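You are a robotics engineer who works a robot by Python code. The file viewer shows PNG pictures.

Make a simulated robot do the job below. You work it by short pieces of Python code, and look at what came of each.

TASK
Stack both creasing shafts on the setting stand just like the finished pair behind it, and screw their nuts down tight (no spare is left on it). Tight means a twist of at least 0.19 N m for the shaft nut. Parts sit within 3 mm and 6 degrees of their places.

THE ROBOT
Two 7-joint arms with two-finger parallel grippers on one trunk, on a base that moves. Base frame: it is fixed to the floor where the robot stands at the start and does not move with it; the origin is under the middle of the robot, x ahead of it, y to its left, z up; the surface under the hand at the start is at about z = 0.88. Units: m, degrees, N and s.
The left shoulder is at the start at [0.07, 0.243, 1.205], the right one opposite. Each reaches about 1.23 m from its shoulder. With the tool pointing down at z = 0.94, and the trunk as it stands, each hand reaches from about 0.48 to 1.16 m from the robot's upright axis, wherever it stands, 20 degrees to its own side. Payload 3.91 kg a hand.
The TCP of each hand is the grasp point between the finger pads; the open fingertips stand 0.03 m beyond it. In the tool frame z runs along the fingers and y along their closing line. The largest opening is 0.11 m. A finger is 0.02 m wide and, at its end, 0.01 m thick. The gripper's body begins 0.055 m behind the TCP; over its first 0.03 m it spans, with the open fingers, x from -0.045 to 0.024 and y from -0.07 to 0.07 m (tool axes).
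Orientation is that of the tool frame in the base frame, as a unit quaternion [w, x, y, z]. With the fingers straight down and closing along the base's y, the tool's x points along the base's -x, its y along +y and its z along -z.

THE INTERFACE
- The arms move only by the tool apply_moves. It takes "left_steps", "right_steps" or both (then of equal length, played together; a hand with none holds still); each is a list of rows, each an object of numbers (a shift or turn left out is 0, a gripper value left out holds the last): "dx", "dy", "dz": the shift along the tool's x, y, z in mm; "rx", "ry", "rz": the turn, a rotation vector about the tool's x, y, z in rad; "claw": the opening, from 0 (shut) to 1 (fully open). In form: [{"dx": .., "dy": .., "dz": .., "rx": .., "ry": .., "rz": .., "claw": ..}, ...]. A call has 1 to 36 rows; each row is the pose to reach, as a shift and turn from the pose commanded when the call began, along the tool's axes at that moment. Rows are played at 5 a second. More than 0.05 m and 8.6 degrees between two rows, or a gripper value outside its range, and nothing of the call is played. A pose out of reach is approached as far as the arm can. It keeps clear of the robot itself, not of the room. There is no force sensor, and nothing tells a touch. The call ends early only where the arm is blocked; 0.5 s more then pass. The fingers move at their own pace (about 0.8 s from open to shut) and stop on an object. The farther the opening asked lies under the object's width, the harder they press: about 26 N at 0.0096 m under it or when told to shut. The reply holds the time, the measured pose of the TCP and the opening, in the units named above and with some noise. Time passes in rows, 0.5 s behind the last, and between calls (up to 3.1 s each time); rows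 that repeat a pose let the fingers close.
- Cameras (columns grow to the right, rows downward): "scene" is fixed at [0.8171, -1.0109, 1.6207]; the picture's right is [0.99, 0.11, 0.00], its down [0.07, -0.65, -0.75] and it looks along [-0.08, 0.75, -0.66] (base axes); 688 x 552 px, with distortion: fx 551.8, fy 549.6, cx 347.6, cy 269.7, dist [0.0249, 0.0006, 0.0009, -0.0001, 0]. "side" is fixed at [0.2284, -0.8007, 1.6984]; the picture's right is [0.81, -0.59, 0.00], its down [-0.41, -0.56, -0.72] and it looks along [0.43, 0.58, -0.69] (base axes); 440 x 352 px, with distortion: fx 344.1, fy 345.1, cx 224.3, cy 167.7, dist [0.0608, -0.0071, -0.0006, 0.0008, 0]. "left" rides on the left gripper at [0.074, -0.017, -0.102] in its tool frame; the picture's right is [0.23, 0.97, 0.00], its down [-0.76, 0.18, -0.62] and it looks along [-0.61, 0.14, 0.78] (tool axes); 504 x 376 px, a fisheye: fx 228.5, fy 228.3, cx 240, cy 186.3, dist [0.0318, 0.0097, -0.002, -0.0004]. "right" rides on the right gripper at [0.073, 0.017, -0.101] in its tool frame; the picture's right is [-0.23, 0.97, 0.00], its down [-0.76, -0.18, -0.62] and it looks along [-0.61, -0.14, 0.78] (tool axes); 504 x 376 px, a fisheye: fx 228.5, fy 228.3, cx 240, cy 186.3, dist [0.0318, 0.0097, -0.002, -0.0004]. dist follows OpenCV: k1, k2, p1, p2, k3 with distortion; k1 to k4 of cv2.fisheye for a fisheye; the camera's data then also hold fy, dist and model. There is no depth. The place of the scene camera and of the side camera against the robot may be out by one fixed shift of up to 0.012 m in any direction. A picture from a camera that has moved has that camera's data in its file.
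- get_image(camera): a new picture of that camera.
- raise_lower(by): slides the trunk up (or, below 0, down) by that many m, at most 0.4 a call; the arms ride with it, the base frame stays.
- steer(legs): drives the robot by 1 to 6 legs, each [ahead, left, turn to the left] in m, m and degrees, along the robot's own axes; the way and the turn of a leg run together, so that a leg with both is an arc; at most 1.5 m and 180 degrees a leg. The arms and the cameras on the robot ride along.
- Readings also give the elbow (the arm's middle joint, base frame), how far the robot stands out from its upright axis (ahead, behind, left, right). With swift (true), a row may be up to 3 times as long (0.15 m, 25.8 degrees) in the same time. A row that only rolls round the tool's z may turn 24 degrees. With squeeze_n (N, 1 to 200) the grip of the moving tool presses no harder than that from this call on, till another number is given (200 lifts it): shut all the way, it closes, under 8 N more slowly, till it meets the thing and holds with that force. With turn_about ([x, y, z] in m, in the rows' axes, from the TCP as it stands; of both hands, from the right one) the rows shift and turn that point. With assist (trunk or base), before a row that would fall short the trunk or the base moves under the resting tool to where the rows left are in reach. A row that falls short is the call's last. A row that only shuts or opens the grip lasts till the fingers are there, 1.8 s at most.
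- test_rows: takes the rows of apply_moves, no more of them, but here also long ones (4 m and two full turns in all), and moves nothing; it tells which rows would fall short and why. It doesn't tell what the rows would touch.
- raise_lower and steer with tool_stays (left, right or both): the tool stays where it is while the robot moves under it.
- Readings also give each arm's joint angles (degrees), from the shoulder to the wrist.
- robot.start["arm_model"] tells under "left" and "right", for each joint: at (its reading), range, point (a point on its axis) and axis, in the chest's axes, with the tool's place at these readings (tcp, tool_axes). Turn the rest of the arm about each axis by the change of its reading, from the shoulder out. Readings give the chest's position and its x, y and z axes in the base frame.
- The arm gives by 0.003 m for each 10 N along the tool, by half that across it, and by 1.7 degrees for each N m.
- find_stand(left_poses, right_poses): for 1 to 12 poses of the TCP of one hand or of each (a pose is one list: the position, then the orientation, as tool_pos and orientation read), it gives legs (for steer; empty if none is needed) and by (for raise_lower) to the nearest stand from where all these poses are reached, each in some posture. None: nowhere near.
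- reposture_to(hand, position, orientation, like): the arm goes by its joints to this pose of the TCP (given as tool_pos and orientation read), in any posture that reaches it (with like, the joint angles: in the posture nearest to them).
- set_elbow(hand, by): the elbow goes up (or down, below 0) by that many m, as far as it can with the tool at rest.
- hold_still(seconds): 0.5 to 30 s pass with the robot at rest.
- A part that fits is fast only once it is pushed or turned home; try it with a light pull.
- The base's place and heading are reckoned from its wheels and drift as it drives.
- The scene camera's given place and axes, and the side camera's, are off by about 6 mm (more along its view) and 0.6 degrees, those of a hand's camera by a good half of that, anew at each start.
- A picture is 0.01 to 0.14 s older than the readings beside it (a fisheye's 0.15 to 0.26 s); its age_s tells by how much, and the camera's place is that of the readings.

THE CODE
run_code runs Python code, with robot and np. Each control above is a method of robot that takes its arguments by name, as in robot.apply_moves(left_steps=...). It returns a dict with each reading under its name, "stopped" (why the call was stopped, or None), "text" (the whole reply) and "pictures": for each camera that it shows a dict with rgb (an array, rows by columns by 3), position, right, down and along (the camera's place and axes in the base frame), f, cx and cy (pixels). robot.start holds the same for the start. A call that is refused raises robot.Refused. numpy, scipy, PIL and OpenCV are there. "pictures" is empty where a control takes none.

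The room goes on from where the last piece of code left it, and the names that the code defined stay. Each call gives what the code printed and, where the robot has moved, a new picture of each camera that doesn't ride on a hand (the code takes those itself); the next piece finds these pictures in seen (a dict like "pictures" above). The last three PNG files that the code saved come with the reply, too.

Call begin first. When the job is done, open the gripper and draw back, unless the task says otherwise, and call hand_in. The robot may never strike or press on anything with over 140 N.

Request:
begin()

```text
The code runs in /workdir/runs/start0.
time: 0.0
left_tool_pos: [0.8737, 0.0245, 1.2478]
left_orientation: [0.0, 0.0, 1.0, 0.0]
left_finger_gap: 0.1102
left_joint angles: [96.5, 21.4, -73.2, 78.1, -88.2, 109.6, -122.2]
left_elbow: [0.5803, 0.4084, 1.2748]
right_tool_pos: [0.4828, -0.4944, 1.1242]
right_orientation: [-0.001, 0.001, 1.0, 0.0]
right_finger_gap: 0.11
right_joint angles: [-0.4, 81.9, 20.7, 132.9, 97.5, -110.1, 42.7]
right_elbow: [0.1059, -0.7819, 1.1448]
trunk travel left (down, up): [-0.65, 0.29]
robot x, y, heading: [0.0012, 0.001, 0.1]
stands out: [0.937, 0.27, 0.497, 0.874]
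chest position: [0.0089, -0.0042, 1.2049]
chest axes: [[1.0, 0.0, -0.0084], [0.0, 1.0, 0.0035], [0.0084, -0.0035, 1.0]]
at 0 s; pictures: scene, side
```

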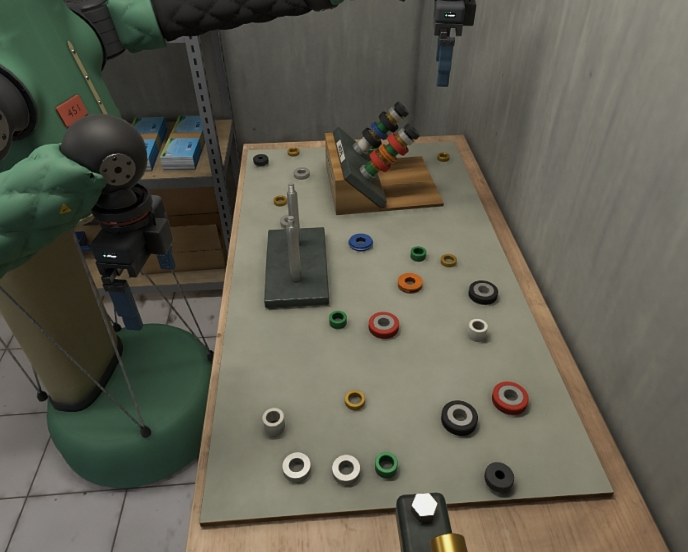

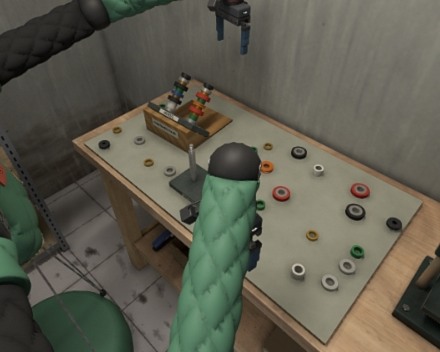

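```python
import cv2, json
from PIL import Image
def save(p,name,scale=1,crop=None):
    a=p['rgb'] if isinstance(p,dict) else p
    if crop: a=a[crop[1]:crop[3],crop[0]:crop[2]]
    if scale!=1: a=cv2.resize(a,None,fx=scale,fy=scale,interpolation=cv2.INTER_CUBIC)
    Image.fromarray(a).save(name)
print(robot.start.keys())
for k,v in robot.start.items():
    if k not in('pictures','text'): print(k,v)
for k,v in robot.start['pictures'].items(): print(k,{a:b for a,b in v.items() if a!='rgb'})
r=robot.get_image(camera='left'); print(r['text']); L=r['pictures']['left']; print({a:b for a,b in L.items() if a!='rgb'})
r=robot.get_image(camera='right'); R=r['pictures']['right']
save(L,'l.png',2); save(R,'r.png',2)
save(robot.start['pictures']['scene'],'s.png',4,(230,80,490,330))
```

```text
dict_keys(['stopped', 'text', 'time', 'left_tool_pos', 'left_orientation', 'left_finger_gap', 'left_joint angles', 'left_elbow', 'right_tool_pos', 'right_orientation', 'right_finger_gap', 'right_joint angles', 'right_elbow', 'trunk travel left (down, up)', 'robot x, y, heading', 'stands out', 'chest position', 'chest axes', 'pictures', 'arm_model'])
stopped None
time 0.0
left_tool_pos [0.8737, 0.0245, 1.2478]
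left_orientation [0.0, 0.0, 1.0, 0.0]
left_finger_gap 0.1102
left_joint angles [96.5, 21.4, -73.2, 78.1, -88.2, 109.6, -122.2]
left_elbow [0.5803, 0.4084, 1.2748]
right_tool_pos [0.4828, -0.4944, 1.1242]
right_orientation [-0.001, 0.001, 1.0, 0.0]
right_finger_gap 0.11
right_joint angles [-0.4, 81.9, 20.7, 132.9, 97.5, -110.1, 42.7]
right_elbow [0.1059, -0.7819, 1.1448]
trunk travel left (down, up) [-0.65, 0.29]
robot x, y, heading [0.0012, 0.001, 0.1]
stands out [0.937, 0.27, 0.497, 0.874]
chest position [0.0089, -0.0042, 1.2049]
chest axes [[1.0, 0.0, -0.0084], [0.0, 1.0, 0.0035], [0.0084, -0.0035, 1.0]]
arm_model {'left': {'at': [96.46, 21.44, -73.24, 78.09, -88.21, 109.56, -122.16], 'range': [[-66.0, 170.0], [-23.0, 147.0], [-147.0, 147.0], [2.0, 144.0], [-164.0, 164.0], [-115.0, 115.0], [-172.0, 172.0]], 'point': [[0.0599, 0.16, 0.0007], [0.0599, 0.2467, 0.0004], [0.2098, 0.306, 0.0185], [0.5712, 0.4115, 0.0729], [0.6817, 0.3045, 0.1299], [0.8502, 0.0344, 0.2478], [0.8511, 0.0341, 0.1928]], 'axis': [[0.0, -1.0, 0.0035], [-0.1209, 0.0034, 0.9927], [-0.924, -0.3658, -0.1113], [0.2203, -0.2716, -0.9368], [-0.4964, 0.7955, -0.3474], [0.8461, 0.5328, 0.0111], [-0.0165, 0.0054, 0.9998]], 'slides': [False, False, False, False, False, False, False], 'tcp': [0.8533, 0.0334, 0.0578], 'tool_axes': [[-0.9999, -0.0007, -0.0165], [-0.0006, 1.0, -0.0054], [0.0165, -0.0054, -0.9998]]}, 'right': {'at': [-0.43, 81.9, 20.71, 132.86, 97.52, -110.14, 42.72], 'range': [[-66.0, 170.0], [-23.0, 147.0], [-147.0, 147.0], [2.0, 144.0], [-164.0, 164.0], [-115.0, 115.0], [-172.0, 172.0]], 'point': [[0.0599, -0.1517, 0.0018], [0.0599, -0.2383, 0.0021], [0.0599, -0.399, -0.0202], [0.0947, -0.7758, -0.0592], [0.2278, -0.7021, 0.002], [0.4604, -0.4855, 0.121], [0.4613, -0.4858, 0.0661]], 'axis': [[0.0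, -1.0, 0.0035], [-1.0, 0.0, -0.0009], [0.0001, -0.9905, -0.1374], [-0.3544, -0.1285, 0.9262], [0.6854, 0.6381, 0.3508], [0.677, -0.7358, 0.0156], [0.0157, -0.0067, -0.9999]], 'slides': [False, False, False, False, False, False, False], 'tcp': [0.4634, -0.4867, -0.0689], 'tool_axes': [[-0.9999, 0.0017, -0.0158], [0.0018, 1.0, -0.0067], [0.0157, -0.0067, -0.9999]]}}
scene {'position': array([ 0.8171, -1.0109,  1.6207]), 'right': array([0.9938, 0.1112, 0.    ]), 'down': array([ 0.0733, -0.6549, -0.7522]), 'along': array([-0.0837,  0.7475, -0.6589]), 'f': 551.8, 'cx': 347.6, 'cy': 269.7, 'fy': 549.6, 'dist': array([ 0.0249,  0.0006,  0.0009, -0.0001,  0.    ]), 'model': 'radial', 'age_s': 0.048}
right {'position': array([ 0.4093, -0.4776,  1.2247]), 'right': array([2.285e-01, 9.736e-01, 1.000e-04]), 'down': array([ 0.7627, -0.179 ,  0.6214]), 'along': array([ 0.605 , -0.142 , -0.7835]), 'f': 228.5, 'cx': 240.0, 'cy': 186.3, 'fy': 228.3, 'dist': array([ 0.0318,  0.0097, -0.002 , -0.0004]), 'model': 'fisheye', 'age_s': 0.185}
left {'position': array([0.8011, 0.0071, 1.3494]), 'right': array([-0.2275,  0.9738,  0.0018]), 'down': array([0.762 , 0.1769, 0.6229]), 'along': array([ 0.6064,  0.1431, -0.7823]), 'f': 228.5, 'cx': 240.0, 'cy': 186.3, 'fy': 228.3, 'dist': array([ 0.0318,  0.0097, -0.002 , -0.0004]), 'model': 'fisheye', 'age_s': 0.21}
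side {'position': array([ 0.2284, -0.8007,  1.6984]), 'right': array([ 0.8071, -0.5905,  0.    ]), 'down': array([-0.409 , -0.559 , -0.7212]), 'along': array([ 0.4259,  0.5821, -0.6927]), 'f': 344.1, 'cx': 224.3, 'cy': 167.7, 'fy': 345.1, 'dist': array([ 0.0608, -0.0071, -0.0006,  0.0008,  0.    ]), 'model': 'radial', 'age_s': 0.028}
taken
{'position': array([0.8011, 0.0071, 1.3494]), 'right': array([-0.2275,  0.9738,  0.0018]), 'down': array([0.762 , 0.1769, 0.6229]), 'along': array([ 0.6064,  0.1431, -0.7823]), 'f': 228.5, 'cx': 240.0, 'cy': 186.3, 'fy': 228.3, 'dist': array([ 0.0318,  0.0097, -0.002 , -0.0004]), 'model': 'fisheye', 'age_s': 0.21}
at 0 s; pictures: l.png, r.png, s.png
```

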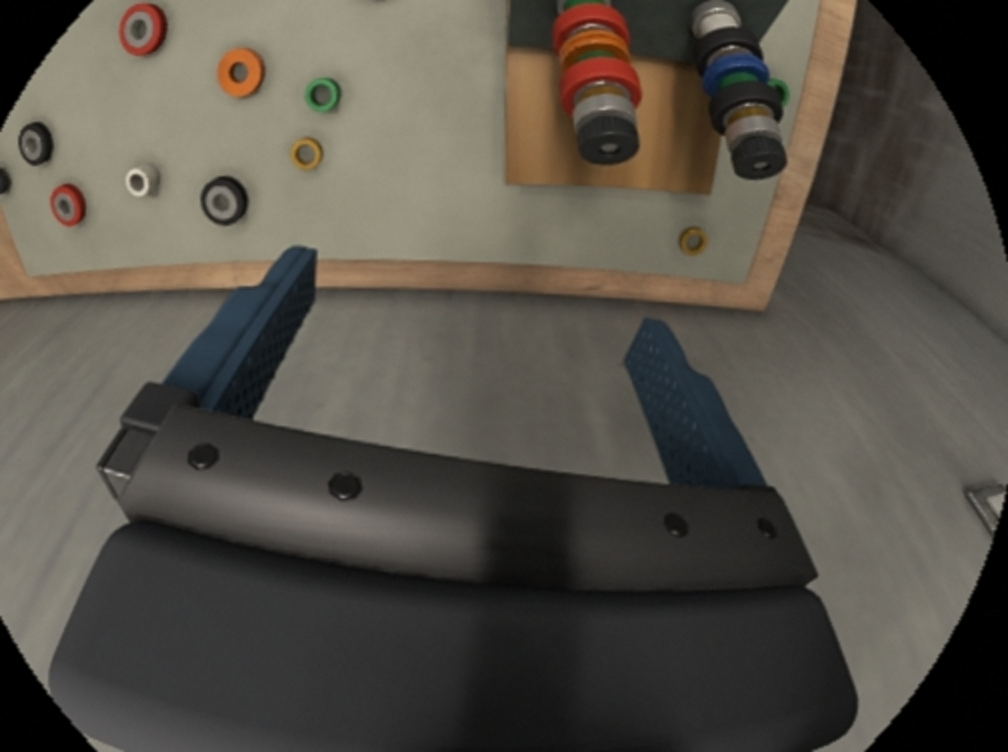

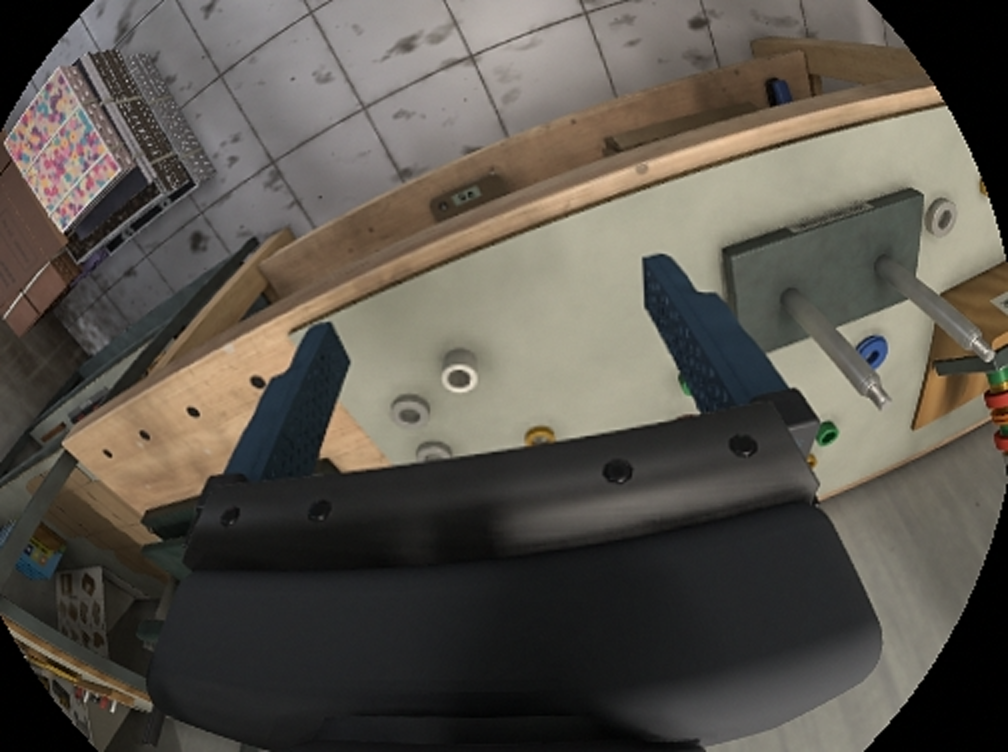

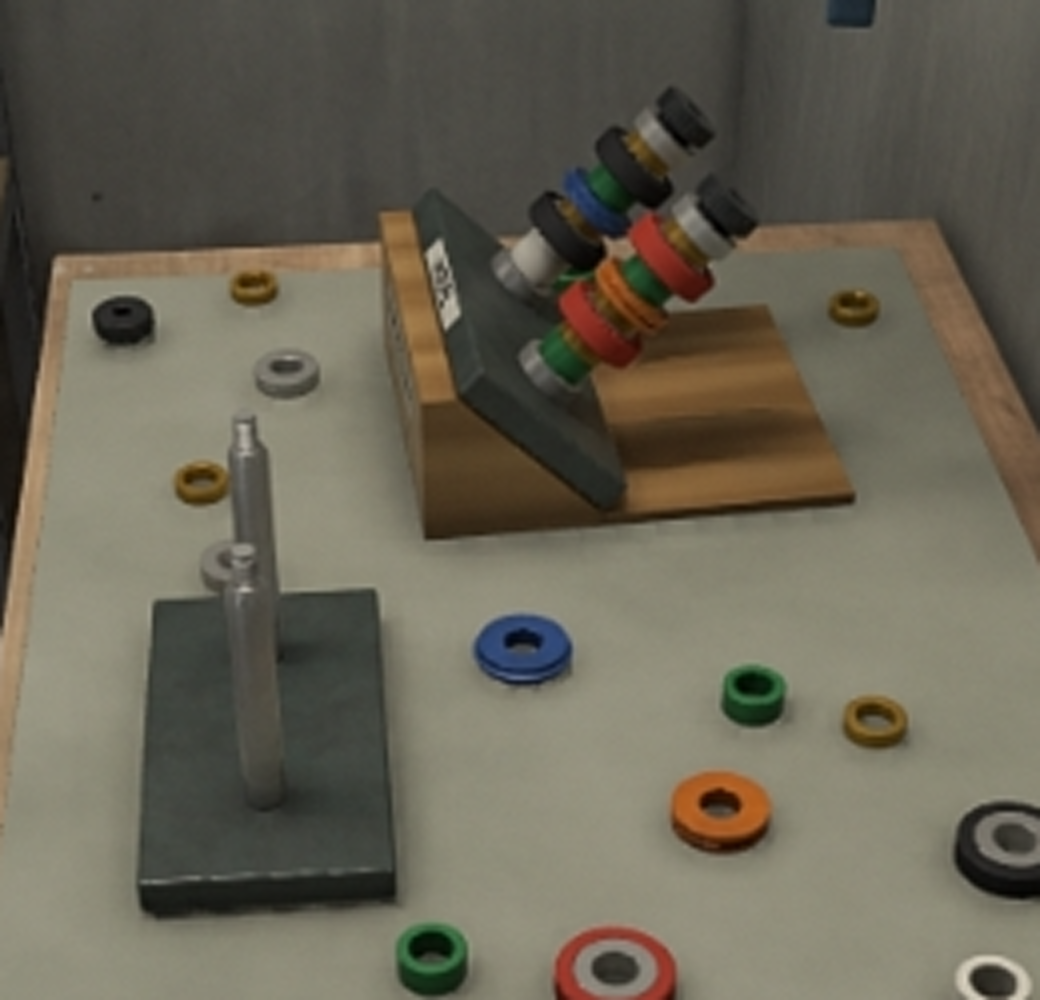

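```python
import time
from scipy.spatial.transform import Rotation as Rot
def ray(p,uv):
    uv=np.array(uv,float).reshape(-1,1,2)
    K=np.array([[p['f'],0,p['cx']],[0,p['fy'],p['cy']],[0,0,1]])
    if p['model']=='fisheye': n=cv2.fisheye.undistortPoints(uv,K,np.array(p['dist']))
    else: n=cv2.undistortPoints(uv,K,np.array(p['dist']))
    n=n.reshape(-1,2)
    d=n[:,:1]*p['right']+n[:,1:]*p['down']+p['along']
    d/=np.linalg.norm(d,axis=1)[:,None]
    return d if len(d)>1 else d[0]
def proj(p,X):
    X=np.array(X,float).reshape(-1,3)-p['position']
    c=np.stack([X@p['right'],X@p['down'],X@p['along']],1)
    d=p['dist']
    if p['model']=='fisheye':
        r=np.hypot(c[:,0],c[:,1])+1e-12; th=np.arctan2(r,c[:,2])
        td=th*(1+d[0]*th**2+d[1]*th**4+d[2]*th**6+d[3]*th**8)
        x=c[:,0]/r*td;y=c[:,1]/r*td
    else:
        a=c[:,0]/c[:,2];b=c[:,1]/c[:,2];r2=a*a+b*b;k=1+d[0]*r2+d[1]*r2*r2+d[4]*r2**3
        x=a*k+2*d[2]*a*b+d[3]*(r2+2*a*a);y=b*k+d[2]*(r2+2*b*b)+2*d[3]*a*b
    o=np.stack([x*p['f']+p['cx'],y*p['fy']+p['cy']],1)
    return o if len(o)>1 else o[0]
def onz(p,uv,z):
    d=ray(p,uv); t=(z-p['position'][2])/d[...,2]
    return p['position']+d*np.asarray(t)[...,None]
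def tri(obs):
    A=np.zeros((3,3));b=np.zeros(3)
    for p,uv in obs:
        d=ray(p,uv);M=np.eye(3)-np.outer(d,d);A+=M;b+=M@p['position']
    X=np.linalg.solve(A,b)
    return X,[np.round(proj(p,X)-uv,1) for p,uv in obs]
np.set_printoptions(precision=4,suppress=True,linewidth=160)
S0=robot.start['pictures']['scene'];D0=robot.start['pictures']['side']
items=dict(nutA=(261,159),y1=(293,151),g1=(302,172),y2=(280,200),g2=(286,220),y3=(443,156),blue=(360,241),gr1=(418,252),y4=(448,259),orange=(410,281),blk1=(483,290),w1=(478,326),gr2=(338,317),red1=(384,322),y5=(355,398),red2=(510,395),blk2=(460,415),w2=(273,416),g3=(296,464),g4=(346,467),gr3=(386,462),nutB=(499,475))
for k,v in items.items(): print(k,onz(S0,v,0.892))
print('shaftbase',onz(S0,(296,280),0.9),onz(S0,(295,243),0.9))
print(tri([(S0,(291,218)),(R,(442,200))]),tri([(S0,(291,185)),(R,(494,177))]))
print('model tops',tri([(S0,(413,130)),(L,(305,73))]),tri([(S0,(402,108)),(L,(380,80))]))
print('model base',onz(S0,(336,214),0.88),onz(S0,(443,205),0.88))
print('orange',tri([(S0,(410,281)),(L,(120,36))]))
print('corners',[onz(S0,c,0.88) for c in [(201,524),(612,495),(248,150),(455,143)]])
```

```text
nutA [0.4521 0.2265 0.892 ]
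y1 [0.5269 0.2773 0.892 ]
g1 [0.5691 0.1748 0.892 ]
y2 [0.5395 0.0454 0.892 ]
g2 [ 0.5689 -0.0313  0.892 ]
y3 [0.9224 0.2947 0.892 ]
blue [ 0.7404 -0.0886  0.892 ]
gr1 [ 0.8638 -0.1122  0.892 ]
y4 [ 0.9252 -0.1281  0.892 ]
orange [ 0.8497 -0.2041  0.892 ]
blk1 [ 0.9895 -0.2142  0.892 ]
w1 [ 0.9738 -0.3109  0.892 ]
gr2 [ 0.7218 -0.3168  0.892 ]
red1 [ 0.8059 -0.32    0.892 ]
y5 [ 0.7705 -0.4899  0.892 ]
red2 [ 1.0141 -0.4563  0.892 ]
blk2 [ 0.9339 -0.5028  0.892 ]
w2 [ 0.6488 -0.5367  0.892 ]
g3 [ 0.6984 -0.6112  0.892 ]
g4 [ 0.7697 -0.608   0.892 ]
gr3 [ 0.8256 -0.5939  0.892 ]
nutB [ 0.9838 -0.5955  0.892 ]
shaftbase [ 0.6294 -0.2347  0.9   ] [ 0.6064 -0.1207  0.9   ]
(array([ 0.6314, -0.2431,  1.0515]), [array([-0.1,  1.4]), array([1.5, 0.8])]) (array([ 0.6116, -0.137 ,  1.0528]), [array([0. , 0.4]), array([0.5, 0.2])])
model tops (array([0.833 , 0.098 , 1.0606]), [array([-1.2,  0. ]), array([-0.5,  1.9])]) (array([0.8048, 0.2024, 1.0618]), [array([-1.3, -0.1]), array([-0.8,  1.9])])
model base [0.6747 0.0207 0.88  ] [0.9201 0.0848 0.88  ]
orange (array([ 0.8454, -0.2174,  0.9037]), [array([-2., -0.]), array([-0.2,  1.9])])
corners [array([ 0.5869, -0.7027,  0.88  ]), array([ 1.1378, -0.5999,  0.88  ]), array([0.4003, 0.29  , 0.88  ]), array([0.9582, 0.3918, 0.88  ])]
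at 0 s; pictures: none, as the robot has not moved
```

```python
def q2R(q): return Rot.from_quat([q[1],q[2],q[3],q[0]])
def R2q(R): q=R.as_quat(); return [q[3],q[0],q[1],q[2]]
RD=q2R([0,0,1,0])
def down(yaw=0,tilt=0):
    # yaw about base z; tilt about tool y
    return Rot.from_euler('z',yaw,degrees=True)*RD*Rot.from_euler('y',tilt,degrees=True)
last=robot.start
cmd={h:[np.array(last[h+'_tool_pos']),q2R(last[h+'_orientation'])] for h in('left','right')}
def meas(h): return np.array(last[h+'_tool_pos']),q2R(last[h+'_orientation'])
def sync(h): cmd[h]=list(meas(h))
def mkrows(h,poses):
    p0,R0=cmd[h];rows=[]
    for w in poses:
        p,Rr=w[0],w[1]
        d=R0.inv().apply(np.array(p)-p0)*1000; rv=(R0.inv()*Rr).as_rotvec()
        row=dict(dx=float(d[0]),dy=float(d[1]),dz=float(d[2]),rx=float(rv[0]),ry=float(rv[1]),rz=float(rv[2]))
        if len(w)>2 and w[2] is not None: row['claw']=float(w[2])
        rows.append(row)
    return rows
def play(h,poses,quiet=False,**kw):
    global last
    for i in range(0,len(poses),36):
        ch=poses[i:i+36]
        r=robot.apply_moves(**{h+'_steps':mkrows(h,ch)},**kw); last=r
        if r['stopped']:
            print('STOPPED',r['stopped']); print(r['text']); sync(h); raise RuntimeError('stopped')
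        cmd[h]=[np.array(ch[-1][0],float),ch[-1][1]]
    if not quiet: rep(h)
    return last
def rep(h):
    p,Rm=meas(h)
    print(h,'t',last['time'],'pos',p,'err mm',np.round((p-cmd[h][0])*1000,1),'rot err',np.round(np.degrees((Rm*cmd[h][1].inv()).as_rotvec()),2),'gap',last[h+'_finger_gap'],'J',last[h+'_joint angles'])
def interp(p0,R0,p1,R1,step=0.035,ang=7,ease=True):
    p0=np.array(p0,float);p1=np.array(p1,float)
    rv=(R0.inv()*R1).as_rotvec()
    n=max(np.linalg.norm(p1-p0)/step,np.degrees(np.linalg.norm(rv))/ang)
    n=int(np.ceil(n-1e-6)) if n>1e-6 else 1
    ts=[(i+1)/n for i in range(n)]
    if ease and n>=2:
        w=np.array([0.5]+[1]*(n-1)+[0.5]); ts=np.cumsum(w)/w.sum()
    return [(p0+(p1-p0)*t,R0*Rot.from_rotvec(rv*t)) for t in ts]
def path(h,wps,step=0.035,ang=7):
    p,Rr=cmd[h];out=[]
    for w in wps:
        p1=w[0] if w[0] is not None else p; R1=w[1] if len(w)>1 and w[1] is not None else Rr
        out+=interp(p,Rr,p1,R1,step,ang);p,Rr=np.array(p1,float),R1
    return out
def go(h,p=None,Rr=None,step=0.035,ang=7,claw=None,quiet=False,**kw):
    ps=path(h,[(p,Rr)],step,ang)
    if claw is not None: ps=[(a,b,claw) for a,b in ps]
    return play(h,ps,quiet=quiet,**kw)
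def test(h,wps):
    r=robot.test_rows(**{h+'_steps':mkrows(h,wps)}); print(r['text']); return r
def grip(h,c,n=1,quiet=False,**kw):
    return play(h,[(cmd[h][0],cmd[h][1],c)]*n,quiet=quiet,**kw)
def pic(h):
    return robot.get_image(camera=h)['pictures'][h]
def view(p,center,size=0.2,n=900,up=(0,0,1)):
    # virtual pinhole view toward center; size = width in m at the center's distance
    c=np.array(center,float);a=c-p['position'];dist=np.linalg.norm(a);a/=dist
    r=np.cross(a,up);r/=np.linalg.norm(r);d=np.cross(a,r)
    g=(np.arange(n)-(n-1)/2)/n*size
    X=c+g[None,:,None]*r+g[:,None,None]*d
    uv=proj(p,X.reshape(-1,3)).reshape(n,n,2).astype(np.float32)
    return cv2.remap(p['rgb'],uv[...,0],uv[...,1],cv2.INTER_CUBIC)
def ortho(p,c,size=0.1,n=500,e1=(0,-1,0),e2=(-1,0,0)):
    g=(np.arange(n)-(n-1)/2)/n*size
    X=np.array(c,float)+g[None,:,None]*np.array(e1,float)+g[:,None,None]*np.array(e2,float)
    uv=proj(p,X.reshape(-1,3)).reshape(n,n,2).astype(np.float32)
    return cv2.remap(p['rgb'],uv[...,0],uv[...,1],cv2.INTER_CUBIC)
test('left',[((0.68,0.13,1.2),down(10)),((0.68,0.13,1.11),down(10))])
go('left',(0.68,0.13,1.2),down(10))
go('left',(0.68,0.13,1.11),down(10))
M1=pic('left');save(M1,'a.png',2);save(view(M1,(0.76,0.14,1.01),0.26),'b.png')
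```

```text
every row is in reach
left t 2.9 pos [0.6784 0.1315 1.2   ] err mm [-1.6  1.5  0. ] rot err [0.33 0.14 0.21] gap 0.1102 J [101.8, 43.2, -82.9, 112.8, -76.3, 100.5, -98.5]
left t 4.0 pos [0.6797 0.1314 1.1127] err mm [-0.3  1.4  2.7] rot err [0.33 0.14 0.21] gap 0.1102 J [96.7, 44.2, -86.1, 115.4, -82.2, 95.7, -98.2]
at 4 s; pictures: scene, side, a.png, b.png
```

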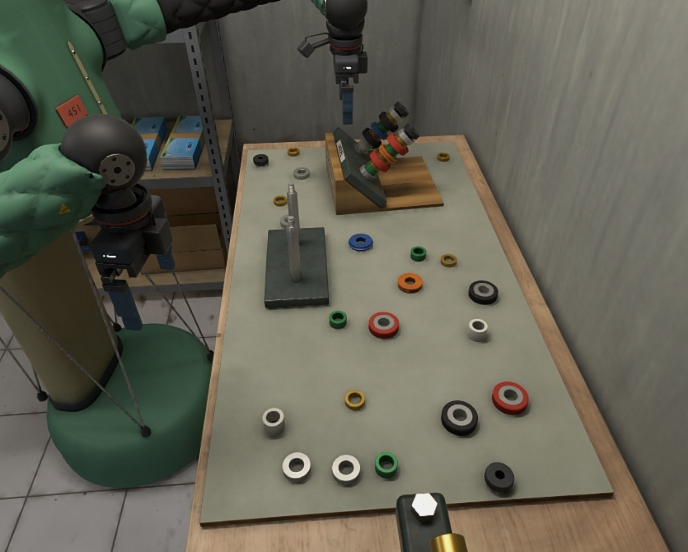

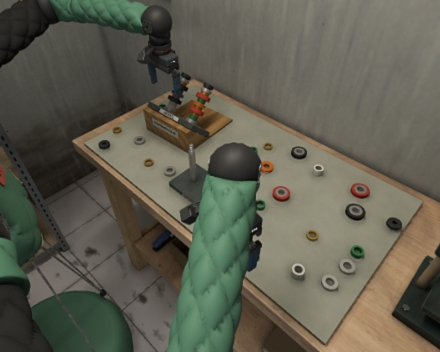

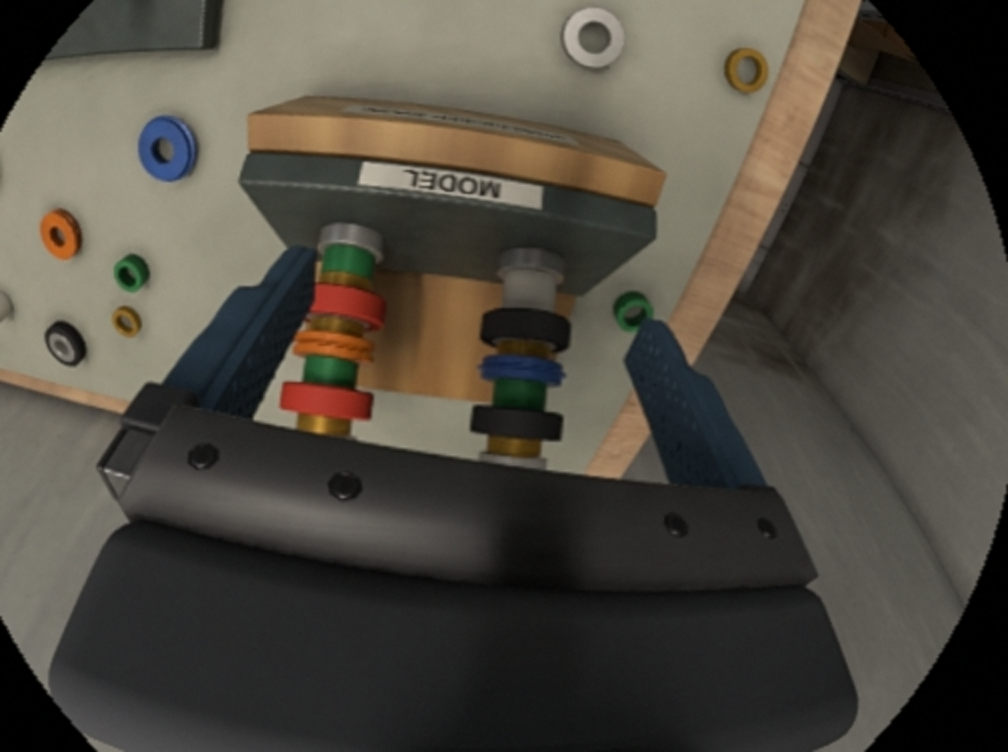

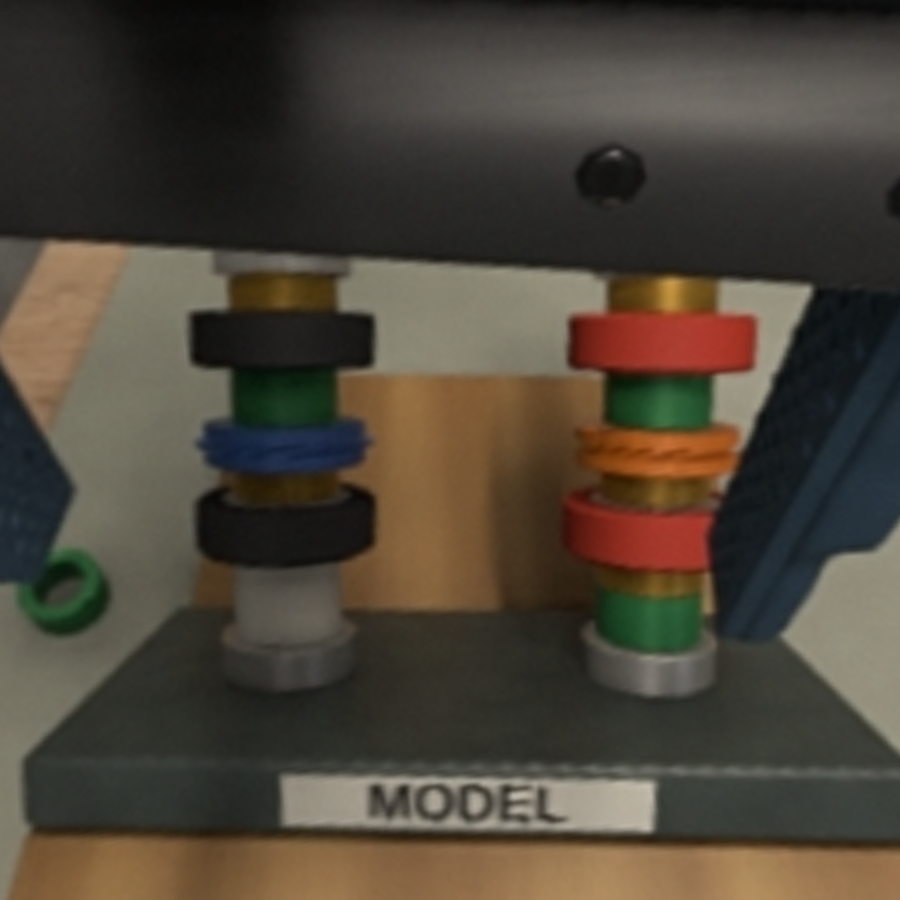

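```python
CAM={'left':np.array([0.074,-0.017,-0.102]),'right':np.array([0.073,0.017,-0.101])}
Rt=down(13,25); print(Rt.apply([0,0,1]),Rt.apply(CAM['left']))
Rt2=down(13,-25); print(Rt2.apply([0,0,1]),Rt2.apply(CAM['left']))
if Rt.apply([0,0,1])[0]<0: Rt=Rt2
camp=np.array([0.645,0.113,1.175])
p=camp-Rt.apply(CAM['left']);print(p, p+Rt.apply([0,0,0.03]))
test('left',[(p,Rt)])
```

```text
[-0.4118 -0.0951 -0.9063] [-0.0195 -0.022   0.1237]
[ 0.4118  0.0951 -0.9063] [-0.1035 -0.0413  0.0612]
[0.7485 0.1543 1.1138] [0.7609 0.1572 1.0866]
every row is in reach
at 4 s; pictures: scene, side
```

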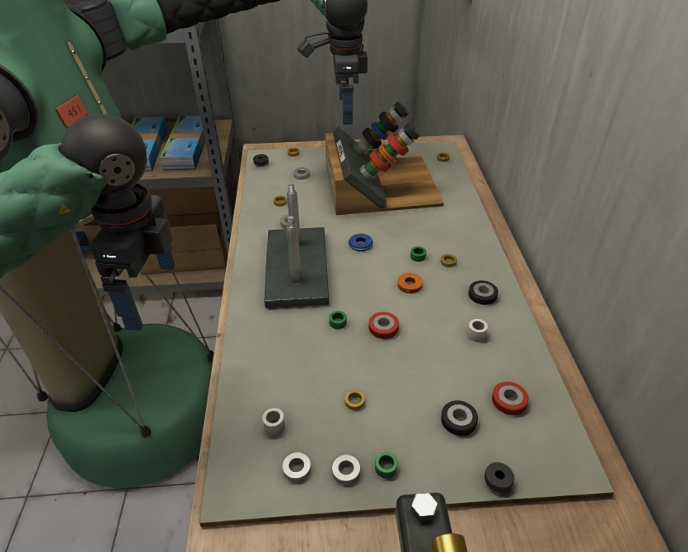

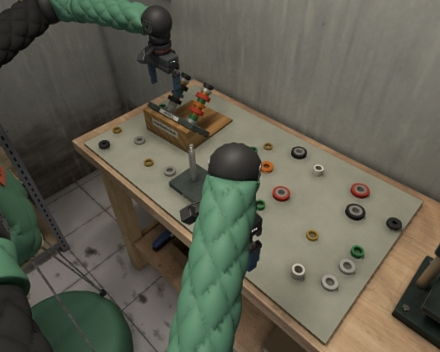

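```python
go('left',p,Rt,step=0.02)
M2=pic('left');save(M2,'a.png',2);save(view(M2,(0.765,0.14,1.01),0.22,n=1100),'b.png')
```

```text
left t 5.5 pos [0.7495 0.1554 1.115 ] err mm [1.  1.1 1.2] rot err [ 0.08  0.13 -0.15] gap 0.1102 J [98.8, 45.5, -89.9, 117.0, -106.7, 90.2, -96.0]
at 5 s; pictures: scene, side, a.png, b.png
```

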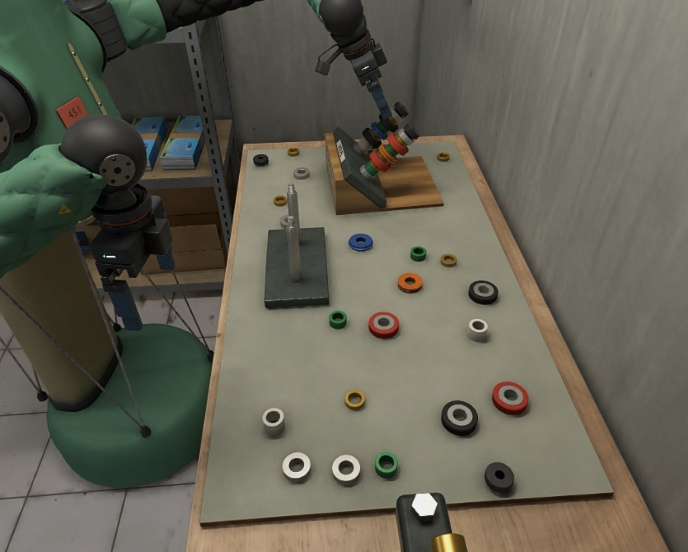

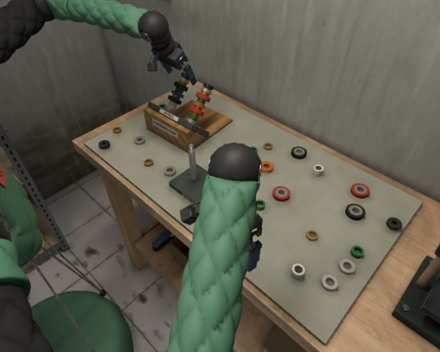

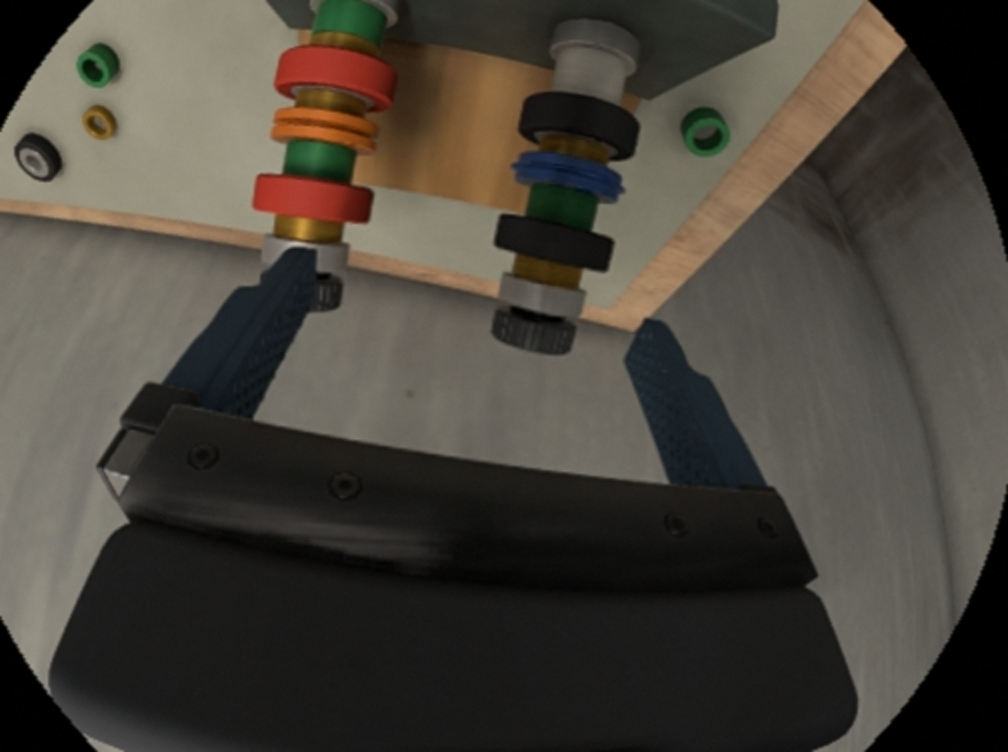

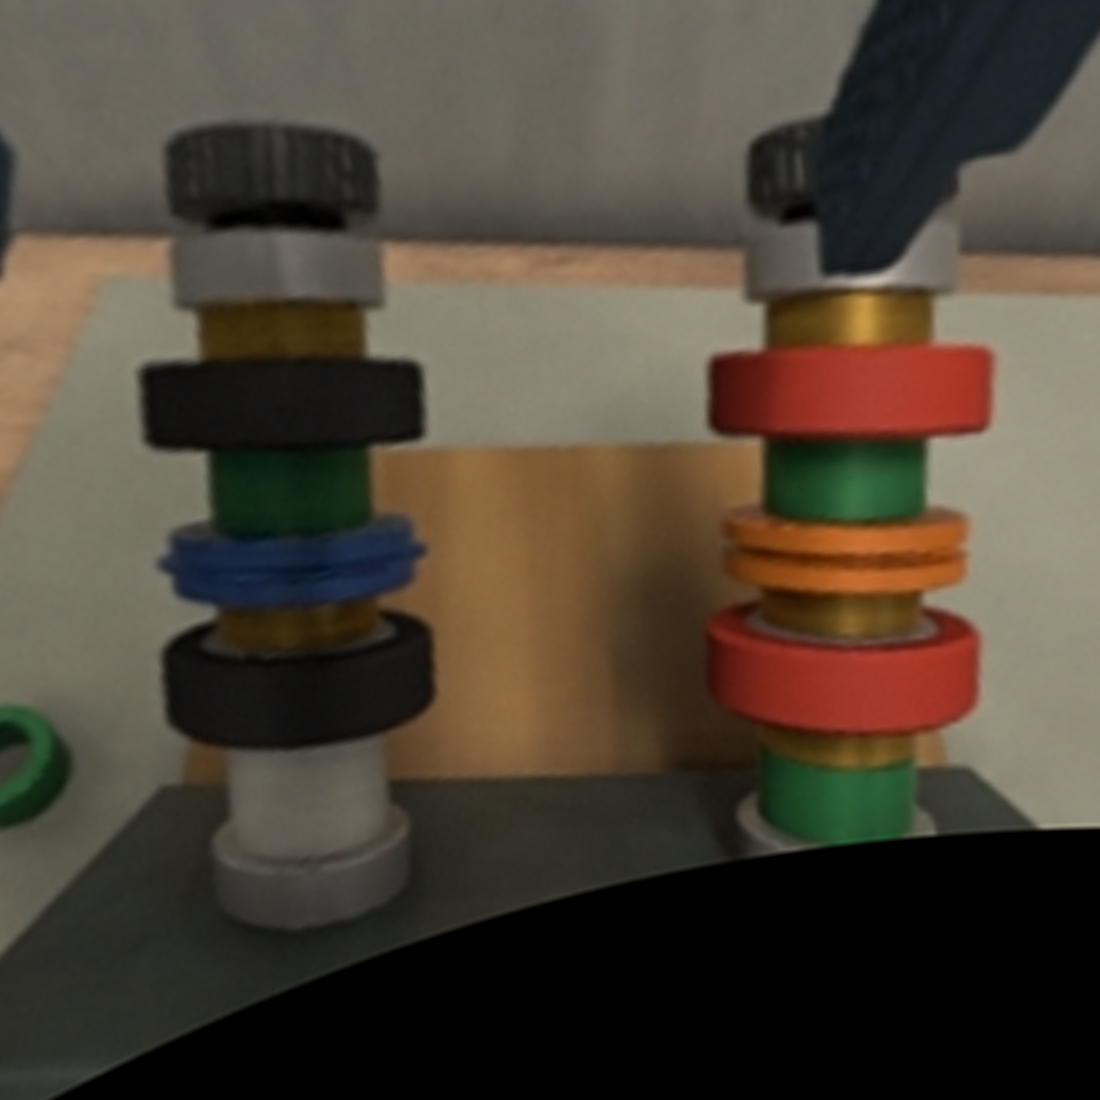

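```python
p2=np.array([0.60,0.10,1.13])-down(13,-15).apply(CAM['left']);print(p2)
go('left',p2+[0,0,0.005],down(13,-15),step=0.02)
M3=pic('left');save(view(M3,(0.755,0.14,1.0),0.22,n=1100),'a.png')
go('left',(0.56,0.09,1.12),down(13,-15))
go('left',(0.54,0.08,1.03),down(13,-15))
M4=pic('left');save(M4,'b.png',2);save(view(M4,(0.66,0.12,0.93),0.25,n=900),'c.png')
```

```text
[0.6915 0.1386 1.0506]
left t 7.2 pos [0.691  0.1402 1.0579] err mm [-0.5  1.6  2.3] rot err [ 0.02  0.08 -0.02] gap 0.1102 J [94.6, 45.7, -90.0, 121.2, -100.9, 90.6, -91.8]
left t 8.9 pos [0.5602 0.0917 1.1198] err mm [ 0.2  1.7 -0.2] rot err [ 0.03 -0.03 -0.02] gap 0.1102 J [100.0, 42.9, -85.6, 134.2, -91.9, 96.6, -76.3]
left t 10.6 pos [0.5367 0.0819 1.0318] err mm [-3.3  1.9  1.8] rot err [ 0.02  0.08 -0.02] gap 0.1102 J [94.4, 41.6, -91.7, 137.8, -101.4, 93.3, -71.1]
at 11 s; pictures: scene, side, a.png, b.png, c.png
```

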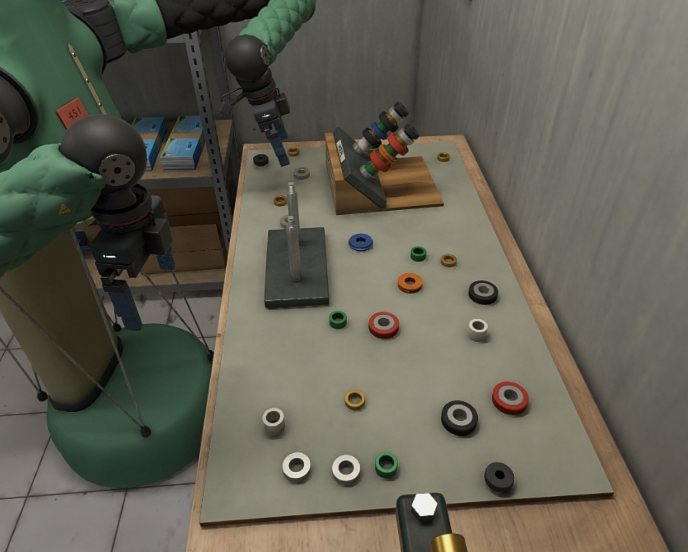

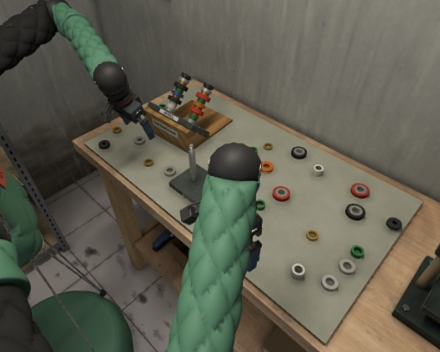

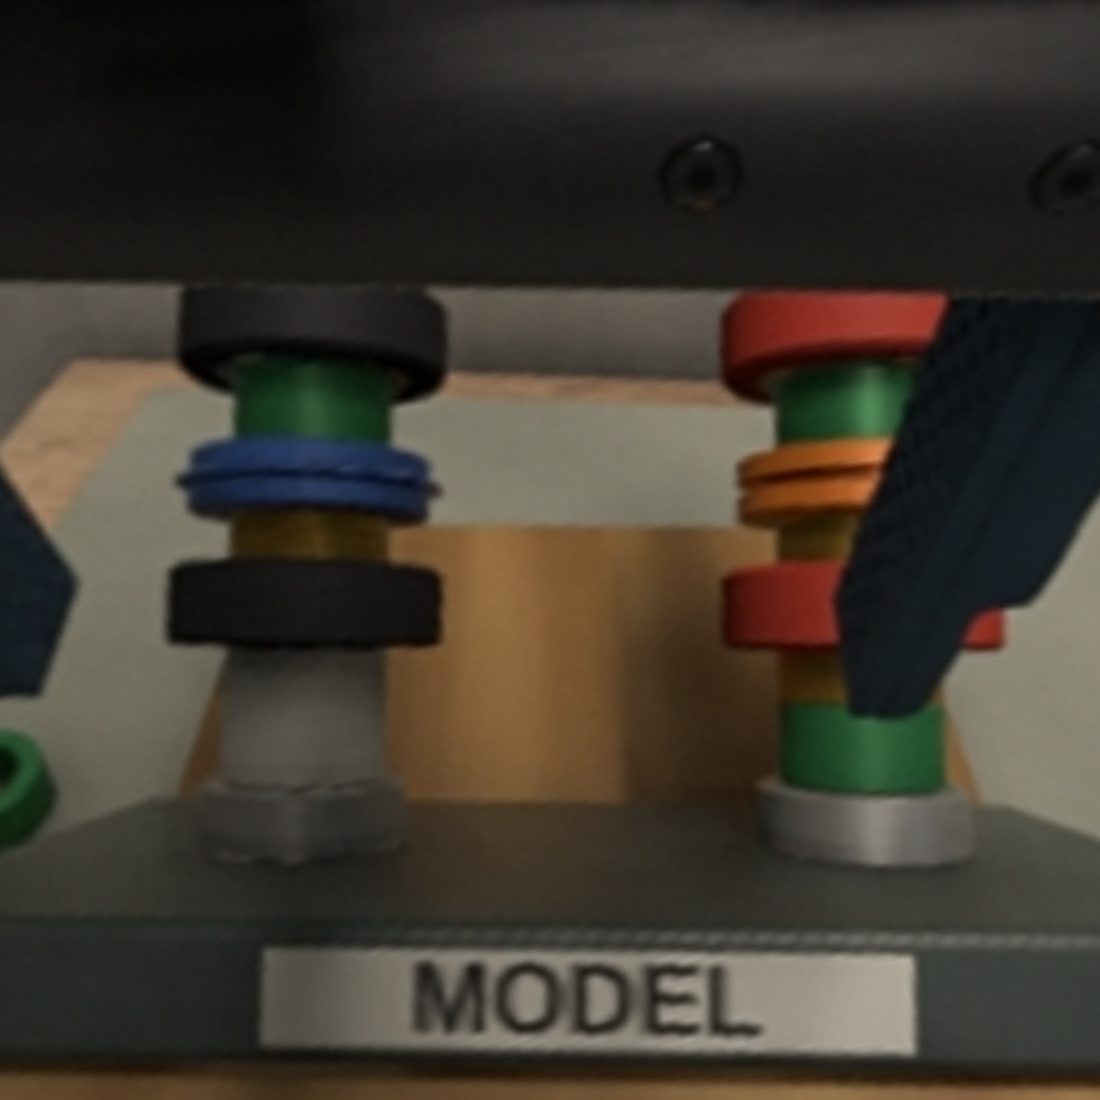

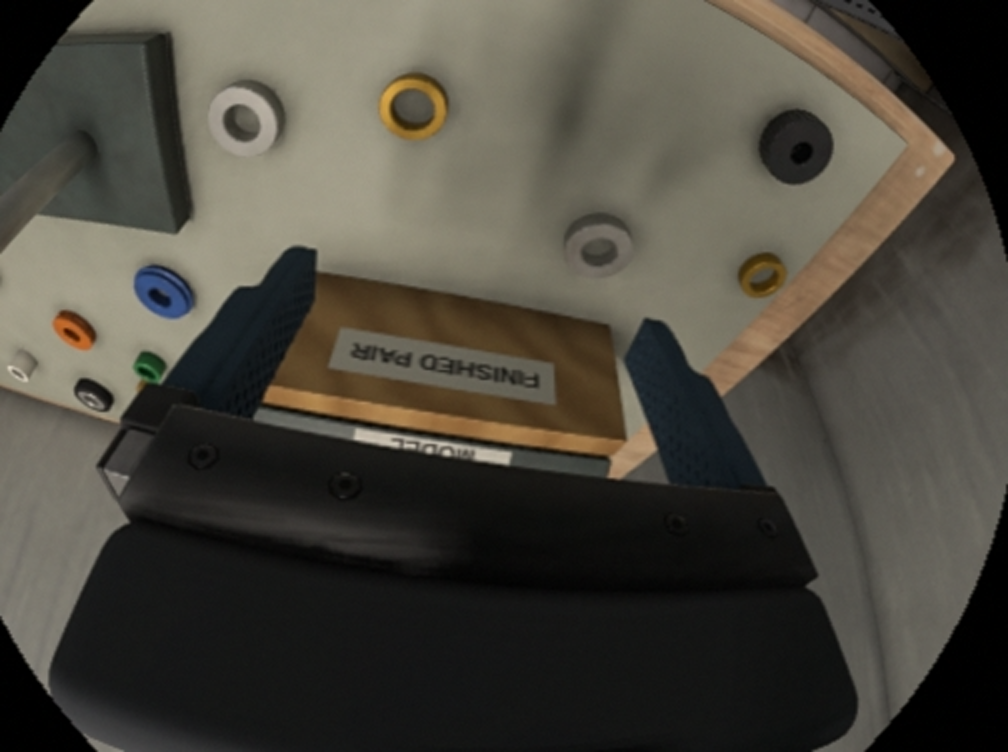

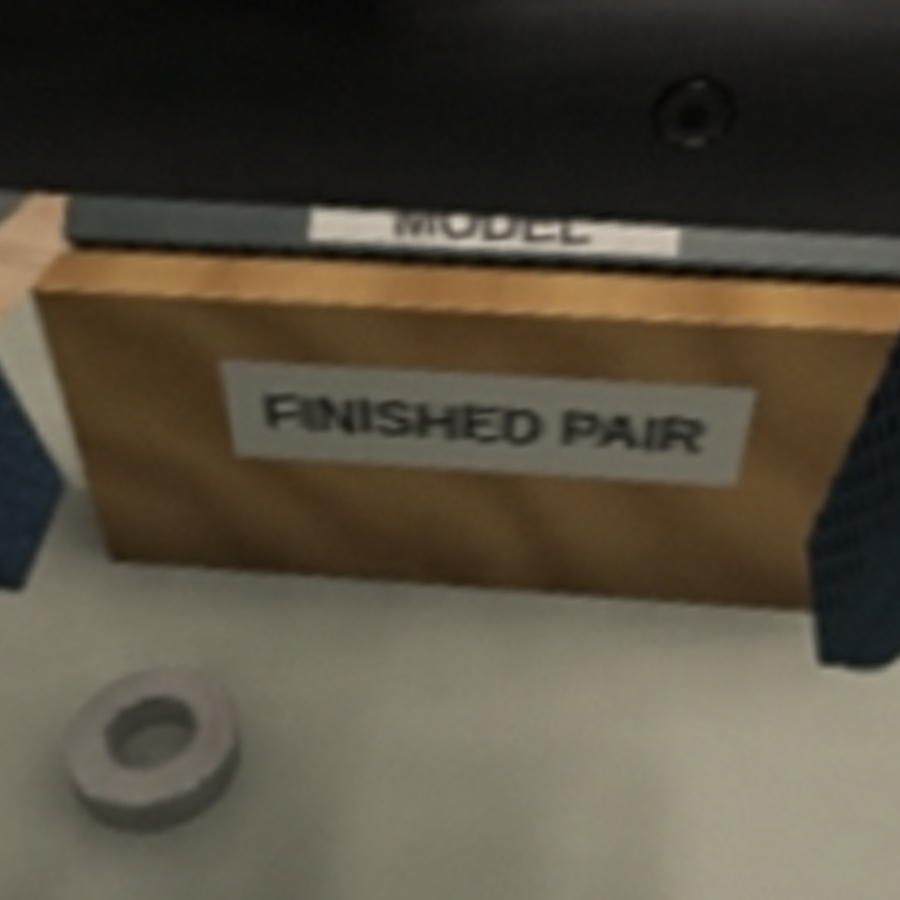

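```python
go('left',(0.53,0.05,1.13),down(10,-15))
go('left',(0.535,-0.19,1.13),down(10,-15))
A1=pic('left')
go('left',(0.535,-0.19,1.04),down(10,-20))
A2=pic('left')
save(A2,'a.png',2);save(view(A2,(0.62,-0.19,0.98),0.24,n=1100),'b.png');save(view(A1,(0.62,-0.19,1.0),0.24,n=1100),'c.png')
```

```text
left t 11.8 pos [0.5291 0.051  1.1321] err mm [-0.9  1.   2.1] rot err [0.28 0.15 0.1 ] gap 0.1102 J [101.8, 37.6, -84.5, 135.4, -88.9, 97.0, -72.6]
left t 13.9 pos [ 0.5352 -0.1879  1.133 ] err mm [0.2 2.1 3. ] rot err [0.4  0.04 0.12] gap 0.1102 J [102.5, 9.5, -86.0, 116.9, -89.9, 96.9, -62.9]
left t 15.2 pos [ 0.5347 -0.1868  1.0414] err mm [-0.3  3.2  1.4] rot err [0.19 0.01 0.17] gap 0.1102 J [98.8, 8.3, -93.7, 119.9, -101.2, 94.2, -58.6]
at 15 s; pictures: scene, side, a.png, b.png, c.png
```

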